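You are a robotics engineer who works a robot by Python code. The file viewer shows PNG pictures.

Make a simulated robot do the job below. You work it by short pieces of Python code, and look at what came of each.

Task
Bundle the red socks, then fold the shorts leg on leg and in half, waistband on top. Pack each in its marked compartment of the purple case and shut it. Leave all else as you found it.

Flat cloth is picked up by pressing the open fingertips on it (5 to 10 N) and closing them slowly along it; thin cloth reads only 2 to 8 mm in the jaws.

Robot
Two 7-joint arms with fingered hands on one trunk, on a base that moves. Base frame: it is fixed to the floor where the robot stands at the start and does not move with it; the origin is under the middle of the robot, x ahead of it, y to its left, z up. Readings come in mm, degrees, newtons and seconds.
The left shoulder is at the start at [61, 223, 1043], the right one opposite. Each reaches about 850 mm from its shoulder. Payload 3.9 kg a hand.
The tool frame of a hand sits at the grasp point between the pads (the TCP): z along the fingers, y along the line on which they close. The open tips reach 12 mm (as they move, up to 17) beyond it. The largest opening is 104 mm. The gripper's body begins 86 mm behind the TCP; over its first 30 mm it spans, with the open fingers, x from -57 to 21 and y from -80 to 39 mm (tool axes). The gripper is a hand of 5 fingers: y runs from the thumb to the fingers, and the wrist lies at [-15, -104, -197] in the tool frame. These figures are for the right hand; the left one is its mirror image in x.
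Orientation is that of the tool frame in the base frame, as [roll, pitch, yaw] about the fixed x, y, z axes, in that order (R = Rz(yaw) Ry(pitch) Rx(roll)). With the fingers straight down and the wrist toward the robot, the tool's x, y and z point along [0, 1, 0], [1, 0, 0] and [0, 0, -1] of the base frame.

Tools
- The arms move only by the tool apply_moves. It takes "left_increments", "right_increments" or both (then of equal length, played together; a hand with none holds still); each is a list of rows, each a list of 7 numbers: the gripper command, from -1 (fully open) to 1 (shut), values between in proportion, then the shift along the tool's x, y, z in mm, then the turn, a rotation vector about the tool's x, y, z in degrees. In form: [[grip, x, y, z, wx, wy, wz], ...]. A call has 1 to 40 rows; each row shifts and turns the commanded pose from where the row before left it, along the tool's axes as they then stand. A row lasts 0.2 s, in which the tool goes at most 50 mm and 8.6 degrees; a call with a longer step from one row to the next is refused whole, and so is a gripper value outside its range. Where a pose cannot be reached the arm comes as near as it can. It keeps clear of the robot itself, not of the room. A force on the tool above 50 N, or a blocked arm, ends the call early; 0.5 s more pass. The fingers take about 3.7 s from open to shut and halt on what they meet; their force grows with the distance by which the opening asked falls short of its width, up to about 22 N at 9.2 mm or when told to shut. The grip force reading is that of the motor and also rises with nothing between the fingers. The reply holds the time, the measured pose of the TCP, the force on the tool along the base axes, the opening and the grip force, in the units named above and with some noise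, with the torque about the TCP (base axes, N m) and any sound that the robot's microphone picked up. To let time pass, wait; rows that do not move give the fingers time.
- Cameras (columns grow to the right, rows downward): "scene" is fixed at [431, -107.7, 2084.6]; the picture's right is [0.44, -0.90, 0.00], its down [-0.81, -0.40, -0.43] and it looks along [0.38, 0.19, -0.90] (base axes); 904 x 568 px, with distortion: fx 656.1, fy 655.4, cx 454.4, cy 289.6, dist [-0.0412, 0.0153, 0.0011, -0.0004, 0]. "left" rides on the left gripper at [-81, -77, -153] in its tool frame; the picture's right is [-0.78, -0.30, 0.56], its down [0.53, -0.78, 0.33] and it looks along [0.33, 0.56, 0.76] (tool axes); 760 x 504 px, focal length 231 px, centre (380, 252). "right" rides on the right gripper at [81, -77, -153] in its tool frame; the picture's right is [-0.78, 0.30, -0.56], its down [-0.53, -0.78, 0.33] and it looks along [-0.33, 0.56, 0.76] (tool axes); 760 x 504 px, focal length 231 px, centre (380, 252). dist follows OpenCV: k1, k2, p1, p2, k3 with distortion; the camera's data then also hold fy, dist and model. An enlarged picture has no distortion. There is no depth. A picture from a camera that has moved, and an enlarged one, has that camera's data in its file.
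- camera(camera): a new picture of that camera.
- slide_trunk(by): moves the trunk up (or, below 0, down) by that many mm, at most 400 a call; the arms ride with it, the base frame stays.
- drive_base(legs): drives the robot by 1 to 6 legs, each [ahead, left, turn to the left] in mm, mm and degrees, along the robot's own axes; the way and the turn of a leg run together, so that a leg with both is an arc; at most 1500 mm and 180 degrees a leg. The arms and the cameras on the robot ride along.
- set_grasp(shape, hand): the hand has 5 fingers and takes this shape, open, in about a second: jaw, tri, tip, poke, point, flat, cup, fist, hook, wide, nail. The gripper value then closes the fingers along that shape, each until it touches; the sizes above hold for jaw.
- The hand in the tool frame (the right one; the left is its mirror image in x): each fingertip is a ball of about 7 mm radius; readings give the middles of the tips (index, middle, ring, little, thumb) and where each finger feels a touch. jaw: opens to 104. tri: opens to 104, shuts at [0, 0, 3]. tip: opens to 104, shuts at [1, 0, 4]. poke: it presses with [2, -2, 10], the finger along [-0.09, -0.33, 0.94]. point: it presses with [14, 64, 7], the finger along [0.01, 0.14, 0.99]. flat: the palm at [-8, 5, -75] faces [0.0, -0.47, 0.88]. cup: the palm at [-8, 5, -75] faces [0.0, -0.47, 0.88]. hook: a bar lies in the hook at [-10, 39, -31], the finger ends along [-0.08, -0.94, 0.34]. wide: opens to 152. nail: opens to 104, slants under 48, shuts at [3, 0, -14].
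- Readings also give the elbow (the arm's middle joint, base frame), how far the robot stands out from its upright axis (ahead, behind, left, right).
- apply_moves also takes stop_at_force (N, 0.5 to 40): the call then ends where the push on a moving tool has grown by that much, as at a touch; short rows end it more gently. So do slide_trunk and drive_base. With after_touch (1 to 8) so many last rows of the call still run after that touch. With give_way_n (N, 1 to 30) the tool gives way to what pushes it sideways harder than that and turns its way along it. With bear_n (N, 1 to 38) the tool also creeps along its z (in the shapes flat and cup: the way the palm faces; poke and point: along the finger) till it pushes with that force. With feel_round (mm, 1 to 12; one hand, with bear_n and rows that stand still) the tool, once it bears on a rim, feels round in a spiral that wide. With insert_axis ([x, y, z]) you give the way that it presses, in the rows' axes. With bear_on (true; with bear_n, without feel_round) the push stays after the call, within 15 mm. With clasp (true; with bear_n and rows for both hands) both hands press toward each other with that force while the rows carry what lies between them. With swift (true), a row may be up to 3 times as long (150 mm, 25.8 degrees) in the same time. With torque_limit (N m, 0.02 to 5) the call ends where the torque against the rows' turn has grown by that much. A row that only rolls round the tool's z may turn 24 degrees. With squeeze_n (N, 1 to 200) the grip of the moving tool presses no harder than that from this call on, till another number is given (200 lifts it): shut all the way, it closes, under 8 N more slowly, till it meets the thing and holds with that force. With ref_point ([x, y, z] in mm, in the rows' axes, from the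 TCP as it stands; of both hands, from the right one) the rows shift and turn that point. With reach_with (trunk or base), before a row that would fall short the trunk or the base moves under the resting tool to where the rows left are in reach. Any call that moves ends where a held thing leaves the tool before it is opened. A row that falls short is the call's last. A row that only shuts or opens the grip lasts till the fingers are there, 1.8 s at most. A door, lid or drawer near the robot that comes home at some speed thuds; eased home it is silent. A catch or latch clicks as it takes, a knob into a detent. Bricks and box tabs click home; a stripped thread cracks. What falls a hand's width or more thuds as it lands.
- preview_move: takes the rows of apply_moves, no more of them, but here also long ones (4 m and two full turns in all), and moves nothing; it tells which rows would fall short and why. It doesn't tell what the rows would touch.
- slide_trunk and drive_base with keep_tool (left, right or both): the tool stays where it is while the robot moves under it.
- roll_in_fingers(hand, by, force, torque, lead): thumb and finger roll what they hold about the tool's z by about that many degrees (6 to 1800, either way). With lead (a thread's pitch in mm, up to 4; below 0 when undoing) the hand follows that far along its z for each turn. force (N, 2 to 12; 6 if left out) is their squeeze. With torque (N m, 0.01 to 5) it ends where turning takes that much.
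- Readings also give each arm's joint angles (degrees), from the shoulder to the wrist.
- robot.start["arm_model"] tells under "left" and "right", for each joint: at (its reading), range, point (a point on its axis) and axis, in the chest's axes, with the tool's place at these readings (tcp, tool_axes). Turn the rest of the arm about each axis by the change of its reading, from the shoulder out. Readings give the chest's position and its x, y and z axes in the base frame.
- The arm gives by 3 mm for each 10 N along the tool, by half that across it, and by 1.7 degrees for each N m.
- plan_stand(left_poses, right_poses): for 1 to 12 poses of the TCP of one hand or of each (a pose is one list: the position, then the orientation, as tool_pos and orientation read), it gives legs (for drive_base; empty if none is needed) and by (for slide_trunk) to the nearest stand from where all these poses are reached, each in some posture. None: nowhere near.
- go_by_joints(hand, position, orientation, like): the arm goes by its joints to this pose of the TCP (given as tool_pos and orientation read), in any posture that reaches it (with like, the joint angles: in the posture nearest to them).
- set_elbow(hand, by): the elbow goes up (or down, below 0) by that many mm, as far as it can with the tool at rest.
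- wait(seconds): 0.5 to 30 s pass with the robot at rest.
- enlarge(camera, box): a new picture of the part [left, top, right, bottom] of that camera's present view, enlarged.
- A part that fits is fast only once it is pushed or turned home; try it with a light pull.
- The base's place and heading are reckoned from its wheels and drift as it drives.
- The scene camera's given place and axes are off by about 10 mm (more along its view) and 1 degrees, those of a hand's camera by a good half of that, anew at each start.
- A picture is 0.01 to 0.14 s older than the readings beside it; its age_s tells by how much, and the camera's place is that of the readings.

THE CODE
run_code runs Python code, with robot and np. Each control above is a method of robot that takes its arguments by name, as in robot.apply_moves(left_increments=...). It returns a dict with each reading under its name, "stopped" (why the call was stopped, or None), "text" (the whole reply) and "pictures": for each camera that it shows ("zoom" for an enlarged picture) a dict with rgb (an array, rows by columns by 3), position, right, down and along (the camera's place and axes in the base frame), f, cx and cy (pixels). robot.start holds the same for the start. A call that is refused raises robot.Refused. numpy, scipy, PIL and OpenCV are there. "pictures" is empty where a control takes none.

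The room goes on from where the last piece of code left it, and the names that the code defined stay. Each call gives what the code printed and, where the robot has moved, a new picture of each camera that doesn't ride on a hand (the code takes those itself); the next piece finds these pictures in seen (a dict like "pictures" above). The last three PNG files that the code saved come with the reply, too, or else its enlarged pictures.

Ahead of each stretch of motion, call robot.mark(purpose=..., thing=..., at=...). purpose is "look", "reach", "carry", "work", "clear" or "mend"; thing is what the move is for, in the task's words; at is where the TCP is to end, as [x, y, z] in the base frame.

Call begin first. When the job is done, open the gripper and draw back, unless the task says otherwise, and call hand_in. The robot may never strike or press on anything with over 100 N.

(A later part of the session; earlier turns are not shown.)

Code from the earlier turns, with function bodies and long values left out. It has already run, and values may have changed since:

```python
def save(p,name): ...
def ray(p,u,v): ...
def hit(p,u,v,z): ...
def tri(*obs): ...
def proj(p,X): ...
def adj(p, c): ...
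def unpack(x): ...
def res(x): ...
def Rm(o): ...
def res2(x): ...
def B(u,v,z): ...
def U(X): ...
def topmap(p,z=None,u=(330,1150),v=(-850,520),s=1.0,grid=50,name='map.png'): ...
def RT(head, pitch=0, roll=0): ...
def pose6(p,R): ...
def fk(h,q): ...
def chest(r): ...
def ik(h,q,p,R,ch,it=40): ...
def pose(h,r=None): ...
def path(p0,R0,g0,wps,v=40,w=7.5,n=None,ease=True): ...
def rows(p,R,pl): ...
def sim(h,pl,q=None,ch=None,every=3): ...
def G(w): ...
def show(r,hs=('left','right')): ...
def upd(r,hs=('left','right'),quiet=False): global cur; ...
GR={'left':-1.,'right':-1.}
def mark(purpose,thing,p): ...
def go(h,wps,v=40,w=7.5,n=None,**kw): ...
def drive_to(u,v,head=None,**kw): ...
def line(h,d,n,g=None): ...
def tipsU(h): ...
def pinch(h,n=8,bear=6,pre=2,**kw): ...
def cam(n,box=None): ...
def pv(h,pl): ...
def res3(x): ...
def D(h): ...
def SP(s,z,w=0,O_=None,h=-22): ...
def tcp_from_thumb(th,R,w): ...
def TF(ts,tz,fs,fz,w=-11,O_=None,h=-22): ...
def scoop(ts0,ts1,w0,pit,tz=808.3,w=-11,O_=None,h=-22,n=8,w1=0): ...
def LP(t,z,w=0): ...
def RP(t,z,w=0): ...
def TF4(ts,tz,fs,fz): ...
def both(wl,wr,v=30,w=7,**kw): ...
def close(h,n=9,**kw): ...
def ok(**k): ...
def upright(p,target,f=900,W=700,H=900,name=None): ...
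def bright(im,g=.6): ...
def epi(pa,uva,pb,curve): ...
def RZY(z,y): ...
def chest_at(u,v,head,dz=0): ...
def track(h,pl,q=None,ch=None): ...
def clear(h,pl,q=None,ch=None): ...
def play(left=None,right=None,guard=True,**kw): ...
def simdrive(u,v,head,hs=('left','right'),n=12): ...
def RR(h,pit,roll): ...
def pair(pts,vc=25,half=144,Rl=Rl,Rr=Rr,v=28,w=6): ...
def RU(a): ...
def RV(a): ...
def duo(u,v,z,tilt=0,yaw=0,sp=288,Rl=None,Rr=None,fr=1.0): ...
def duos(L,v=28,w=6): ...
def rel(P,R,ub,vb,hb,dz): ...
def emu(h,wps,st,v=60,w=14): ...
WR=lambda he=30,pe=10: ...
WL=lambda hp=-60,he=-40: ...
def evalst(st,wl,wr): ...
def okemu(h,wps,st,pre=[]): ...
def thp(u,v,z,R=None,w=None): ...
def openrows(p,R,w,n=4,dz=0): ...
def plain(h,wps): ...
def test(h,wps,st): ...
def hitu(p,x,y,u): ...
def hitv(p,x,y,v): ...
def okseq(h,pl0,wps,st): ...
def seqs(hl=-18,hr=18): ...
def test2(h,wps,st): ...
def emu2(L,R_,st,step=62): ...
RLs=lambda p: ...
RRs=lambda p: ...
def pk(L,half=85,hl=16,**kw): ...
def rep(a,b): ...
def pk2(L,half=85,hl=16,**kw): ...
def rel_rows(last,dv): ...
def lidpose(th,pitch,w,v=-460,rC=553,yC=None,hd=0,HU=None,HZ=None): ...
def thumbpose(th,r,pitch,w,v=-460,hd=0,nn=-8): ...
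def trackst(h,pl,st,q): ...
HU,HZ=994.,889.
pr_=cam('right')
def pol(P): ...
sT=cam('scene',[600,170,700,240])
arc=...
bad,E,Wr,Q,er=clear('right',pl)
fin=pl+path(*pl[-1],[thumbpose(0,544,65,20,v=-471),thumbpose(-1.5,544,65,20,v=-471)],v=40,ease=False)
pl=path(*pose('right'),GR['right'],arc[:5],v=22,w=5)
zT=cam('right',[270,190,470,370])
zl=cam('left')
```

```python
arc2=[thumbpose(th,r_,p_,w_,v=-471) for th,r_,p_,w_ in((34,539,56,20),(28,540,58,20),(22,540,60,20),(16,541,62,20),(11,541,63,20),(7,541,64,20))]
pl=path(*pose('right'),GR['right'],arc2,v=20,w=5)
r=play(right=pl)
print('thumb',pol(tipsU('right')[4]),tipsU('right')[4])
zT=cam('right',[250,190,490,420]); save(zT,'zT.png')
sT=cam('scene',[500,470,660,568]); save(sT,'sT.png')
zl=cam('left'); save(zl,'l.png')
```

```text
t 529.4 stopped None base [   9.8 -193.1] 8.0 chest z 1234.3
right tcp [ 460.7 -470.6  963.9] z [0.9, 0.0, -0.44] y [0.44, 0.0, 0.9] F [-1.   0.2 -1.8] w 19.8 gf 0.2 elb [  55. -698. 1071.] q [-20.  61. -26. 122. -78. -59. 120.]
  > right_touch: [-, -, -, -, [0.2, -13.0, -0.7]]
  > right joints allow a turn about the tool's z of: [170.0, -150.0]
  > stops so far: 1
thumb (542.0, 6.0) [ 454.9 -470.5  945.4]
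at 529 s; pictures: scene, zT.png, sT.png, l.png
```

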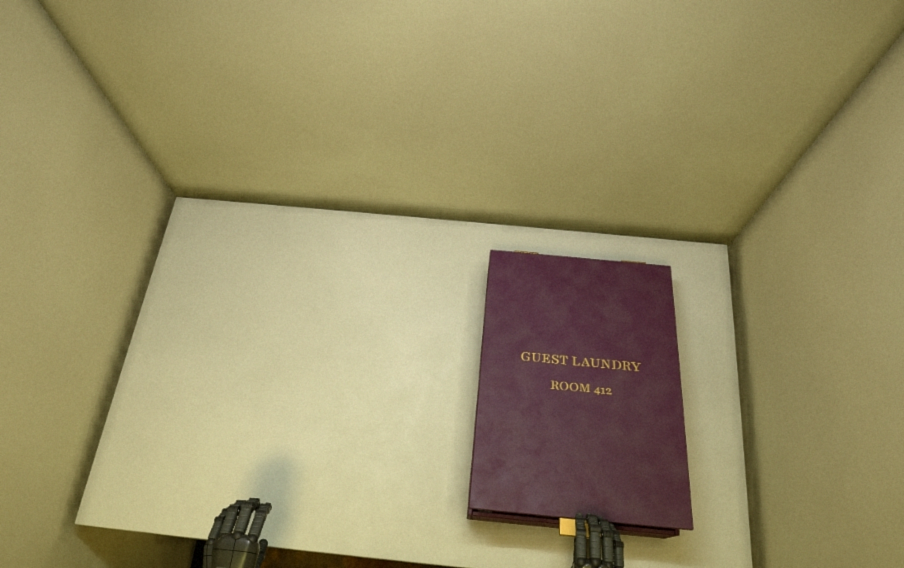

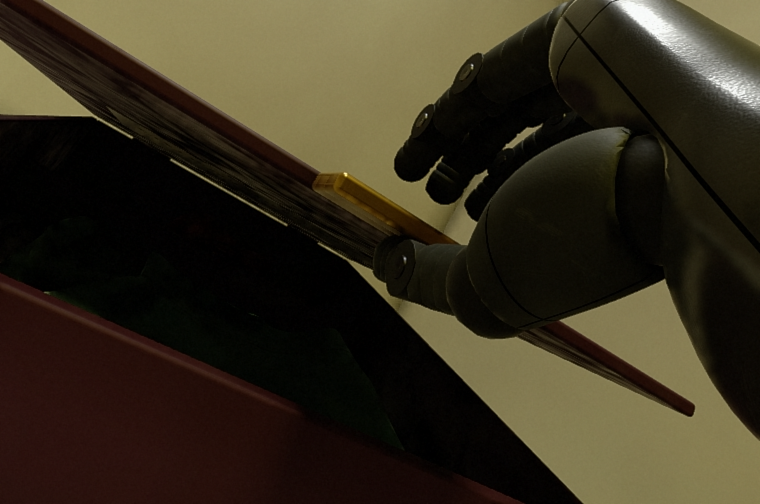

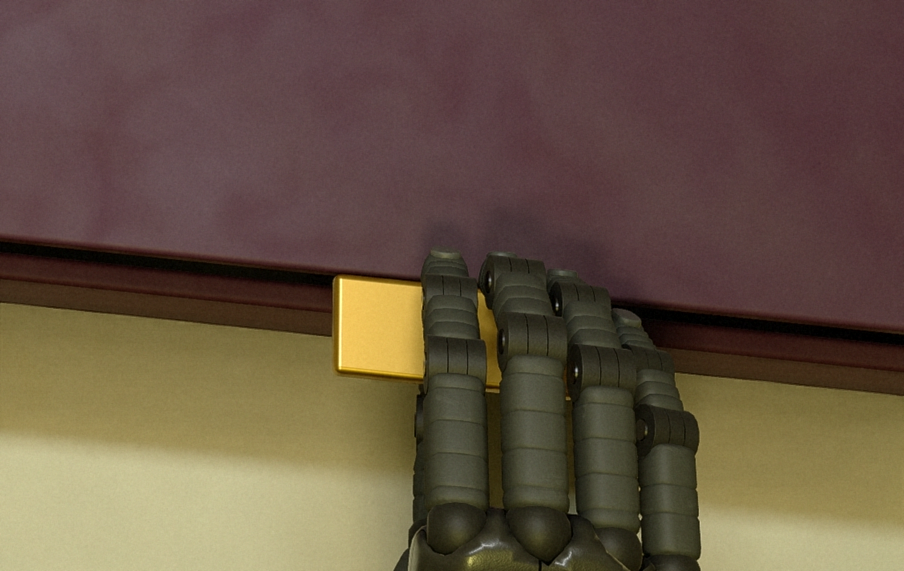

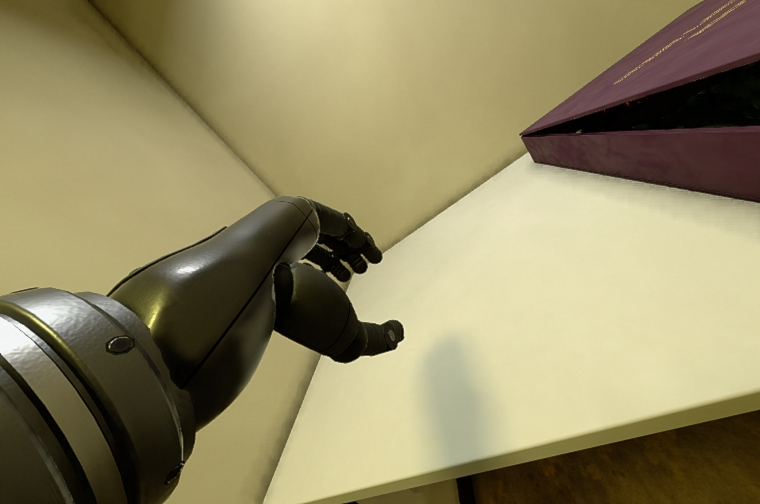

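```python
tp=tipsU('right');print(tp)
print('index far point',U(hit(sT,444,249,tp[0][2])).round(1),'lid edge',U(hit(sT,380,277,963)).round(1),'tab end',U(hit(sT,380,373,966)).round(1))
print('rim outer (scene)',U(hit(sT,200,292,886)).round(1))
for q in ((0,282),(200,372),(300,420)): print('rim outer (hand)',U(hit(zT,*q,885)).round(1))
print(U(zT['position']).round())
```

```text
[[ 471.5 -464.2  977.8]
 [ 470.9 -481.4  977.3]
 [ 469.7 -497.9  978. ]
 [ 458.5 -512.7  986.6]
 [ 454.9 -470.5  945.4]]
index far point [ 487.8 -463.1  977.8] lid edge [ 479.9 -447.3  963. ] tab end [ 453.4 -447.5  966. ]
rim outer (scene) [ 478.2 -404.1  886. ]
rim outer (hand) [ 486.8 -374.9  885. ]
rim outer (hand) [ 483.7 -443.3  885. ]
rim outer (hand) [ 479.5 -483.8  885. ]
[ 297. -396.  962.]
at 529 s; pictures: none, as the robot has not moved
```

```python
p0,R0=pose('right')
zs=[-6,-14,-23,-32,-41,-49,-55,-59,-62,-65,-68,-71,-74,-76,-78,-80,-82,-84]
pl=[(p0+B(-3*min(1,-z/50),0,z),R0,GR['right']) for z in zs]
print(ok(right=pl))
r=play(right=pl,stop_at_force=8)
print(tipsU('right'))
zT=cam('right',[150,170,520,450]); save(zT,'zT.png')
zl=cam('left',[500,60,760,230]); save(zl,'l.png')
```

```text
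ok
t 534.4 stopped None base [   9.7 -193.1] 8.0 chest z 1234.3
right tcp [ 457.7 -470.7  883.9] z [0.9, 0.0, -0.43] y [0.43, 0.0, 0.9] F [-1.1  0.1  5.3] w 20.8 gf 0.0 elb [  46. -668. 1027.] q [-16.  52. -33. 107. -92. -59. 131.]
  > right_touch: [[5.9, 14.1, 6.6], [-12.2, 13.8, 6.1], [-27.5, 12.4, 2.5], -, -]
  > right joints allow a turn about the tool's z of: [200.0, -100.0]
  > stops so far: 1
[[ 470.3 -464.8  898.4]
 [ 469.6 -482.5  899.3]
 [ 466.9 -497.7  899.8]
 [ 455.4 -512.8  906.6]
 [ 452.7 -470.8  866.1]]
at 534 s; pictures: scene, zT.png, l.png
```

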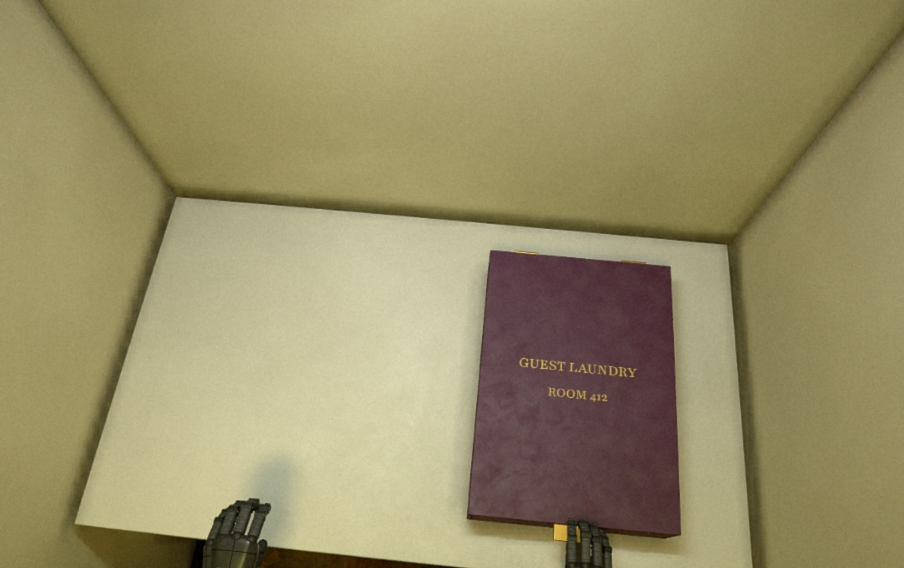

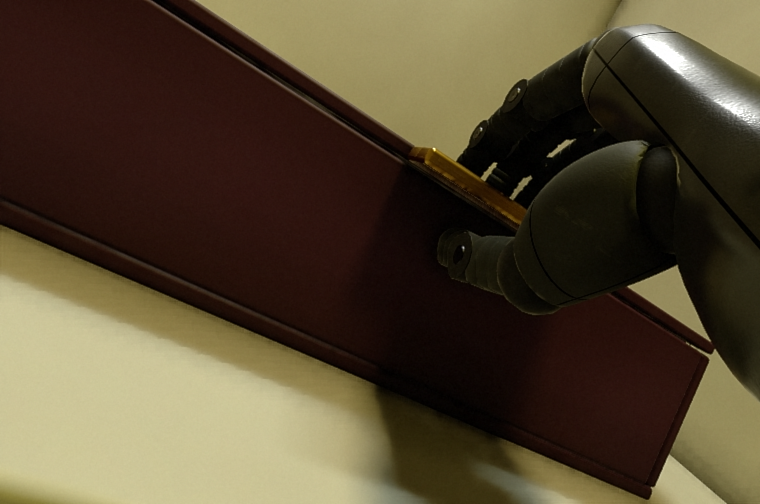

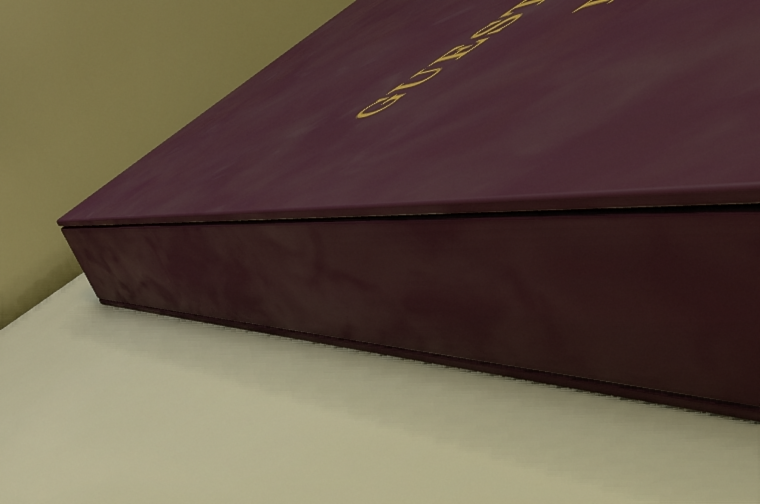

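```python
p0,R0=pose('right')
pl=[(p0+B(0,0,z),R0,GR['right']) for z in (-2,-4,-5.5,-7)]
r=play(right=pl,stop_at_force=10)
print(tipsU('right')[:3])
```

```text
t 536.0 stopped stopped in row 4 (right hand): the force on the tool changed by as much as was asked; the commanded pose now lies on the row's line, as far along as the tool got base [   9.8 -193.1] 8.0 chest z 1234.3
right tcp [ 459.8 -470.5  886. ] z [0.91, -0.0, -0.42] y [0.42, 0.0, 0.91] F [ 0.8 -1.3  7.5] w 19.8 gf 0.1 elb [  47. -666. 1025.] q [-16.  51. -33. 106. -93. -59. 132.]
  > right_touch: [[5.3, 10.9, 6.1], [-11.8, 12.7, 7.2], -, -, -]
  > right joints allow a turn about the tool's z of: [200.0, -100.0]
  > stops so far: 1
  > stopped in row 4 (right hand): the force on the tool changed by as much as was asked; the commanded pose now lies on the row's line, as far along as the tool got
[[ 470.4 -465.2  899.3]
 [ 470.6 -481.6  898.6]
 [ 466.4 -498.6  901.1]]
at 536 s; pictures: scene
```

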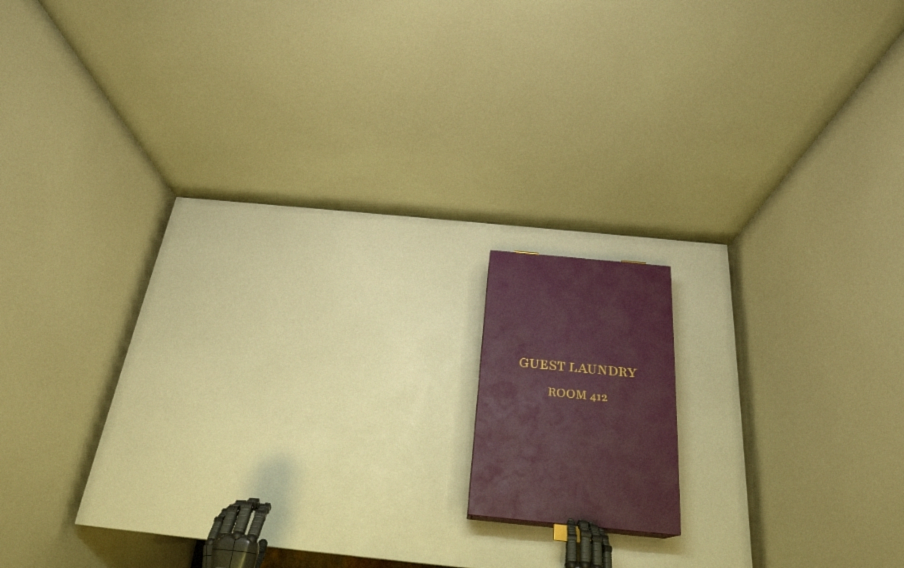

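```python
p0,R0=pose('right')
b=path(p0,R0,GR['right'],[(B(452,-470,891),R0,G(34)),(B(415,-470,896),R0,G(56)),(B(360,-470,925),RT(0,58),-1.)],v=16,w=5)
pL,RL_=pose('left')
a=[(pL,RL_,GR['left']+(-1-GR['left'])*(i+1)/len(b)) for i in range(len(b))]
rep(a,b)
mark('clear','purple case',b[-1][0])
r=play(left=a,right=b)
zT=cam('right'); save(zT,'zT.png')
zl=cam('left',[500,60,760,230]); save(zl,'l.png')
sF=cam('scene'); topmap(sF,z=892,u=(380,1130),v=(-800,-150),s=1.1)
```

```text
10 ok
left [] tcp [ 414.   35. 1002.] elb [  98.  325. 1147.] v 325.0 325.0 wr [ 213.   49. 1099.] [ 60.  62. -91. 138. -15. -70.  91.] 0.0
right [] tcp [ 360. -470.  925.] elb [  15. -711. 1101.] v -711.0 -666.0 wr [ 137. -485.  941.] [-37.  64. -29. 128. -86. -69. 123.] 0.2
t 539.0 stopped None base [   9.8 -193.1] 8.0 chest z 1234.3
left tcp [ 414.    34.6 1001.4] z [0.59, 0.01, -0.81] y [0.81, -0.0, 0.59] F [ 1.  -0.2 -2. ] w 99.2 gf 0.1 elb [  99.  326. 1147.] q [ 60.  62. -91. 138. -15. -70.  91.]
right tcp [ 359.4 -471.   922.9] z [0.84, 0.0, -0.55] y [0.55, -0.0, 0.84] F [-0.  -0.3 -0.2] w 98.2 gf 0.0 elb [  16. -712. 1104.] q [-38.  64. -28. 128. -85. -69. 123.]
  > left joints allow a turn about the tool's z of: [80.0, -90.0]
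  > right joints allow a turn about the tool's z of: [130.0, -160.0]
  > stops so far: 1
at 539 s; pictures: scene, zT.png, l.png, map.png
```

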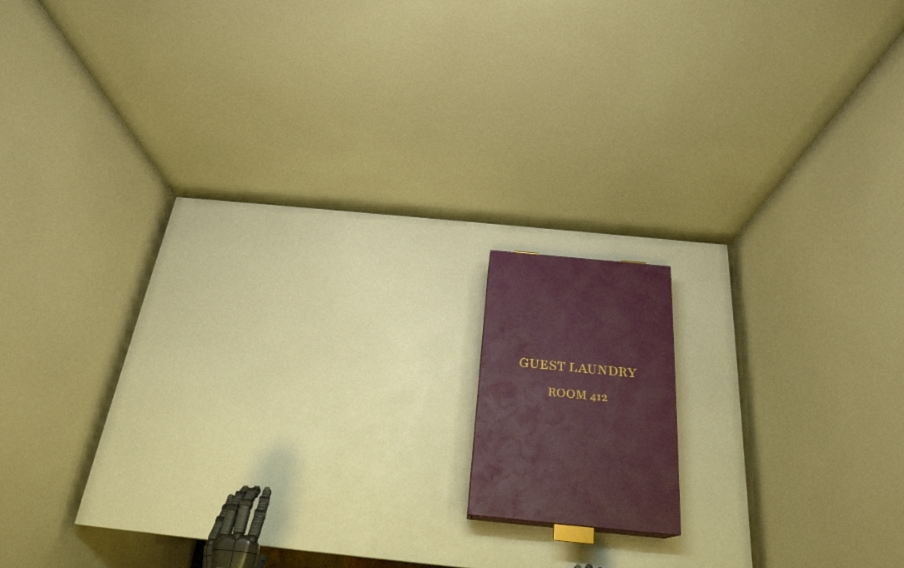

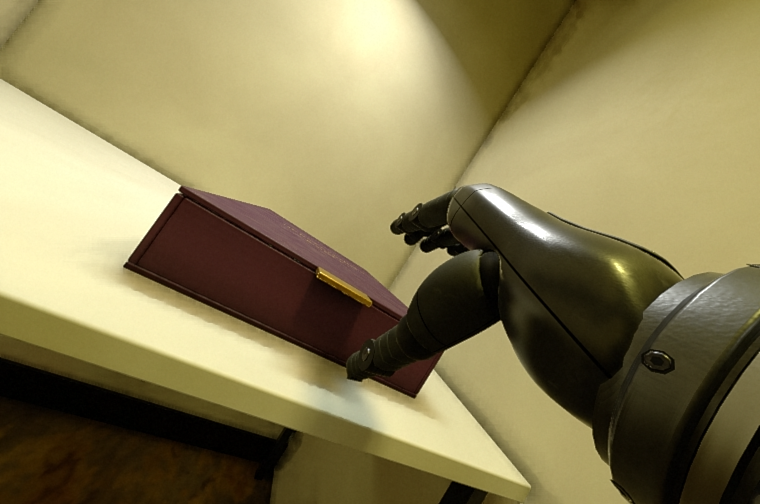

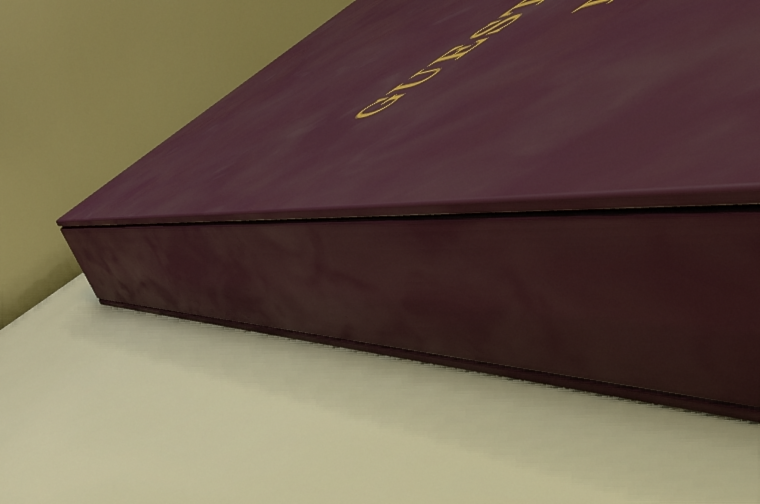

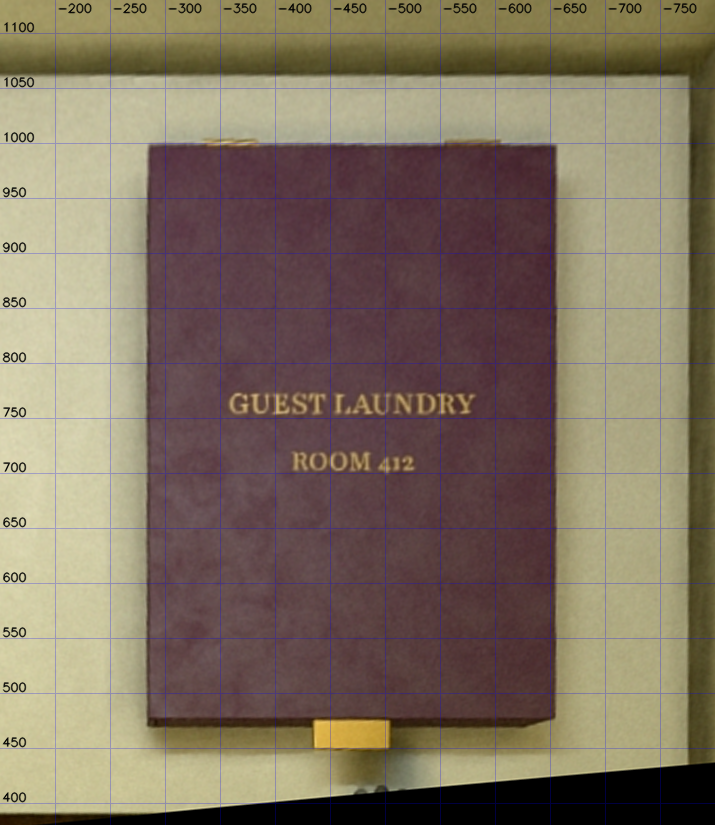

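Request:
hand_in()

```text
Handed in.
```

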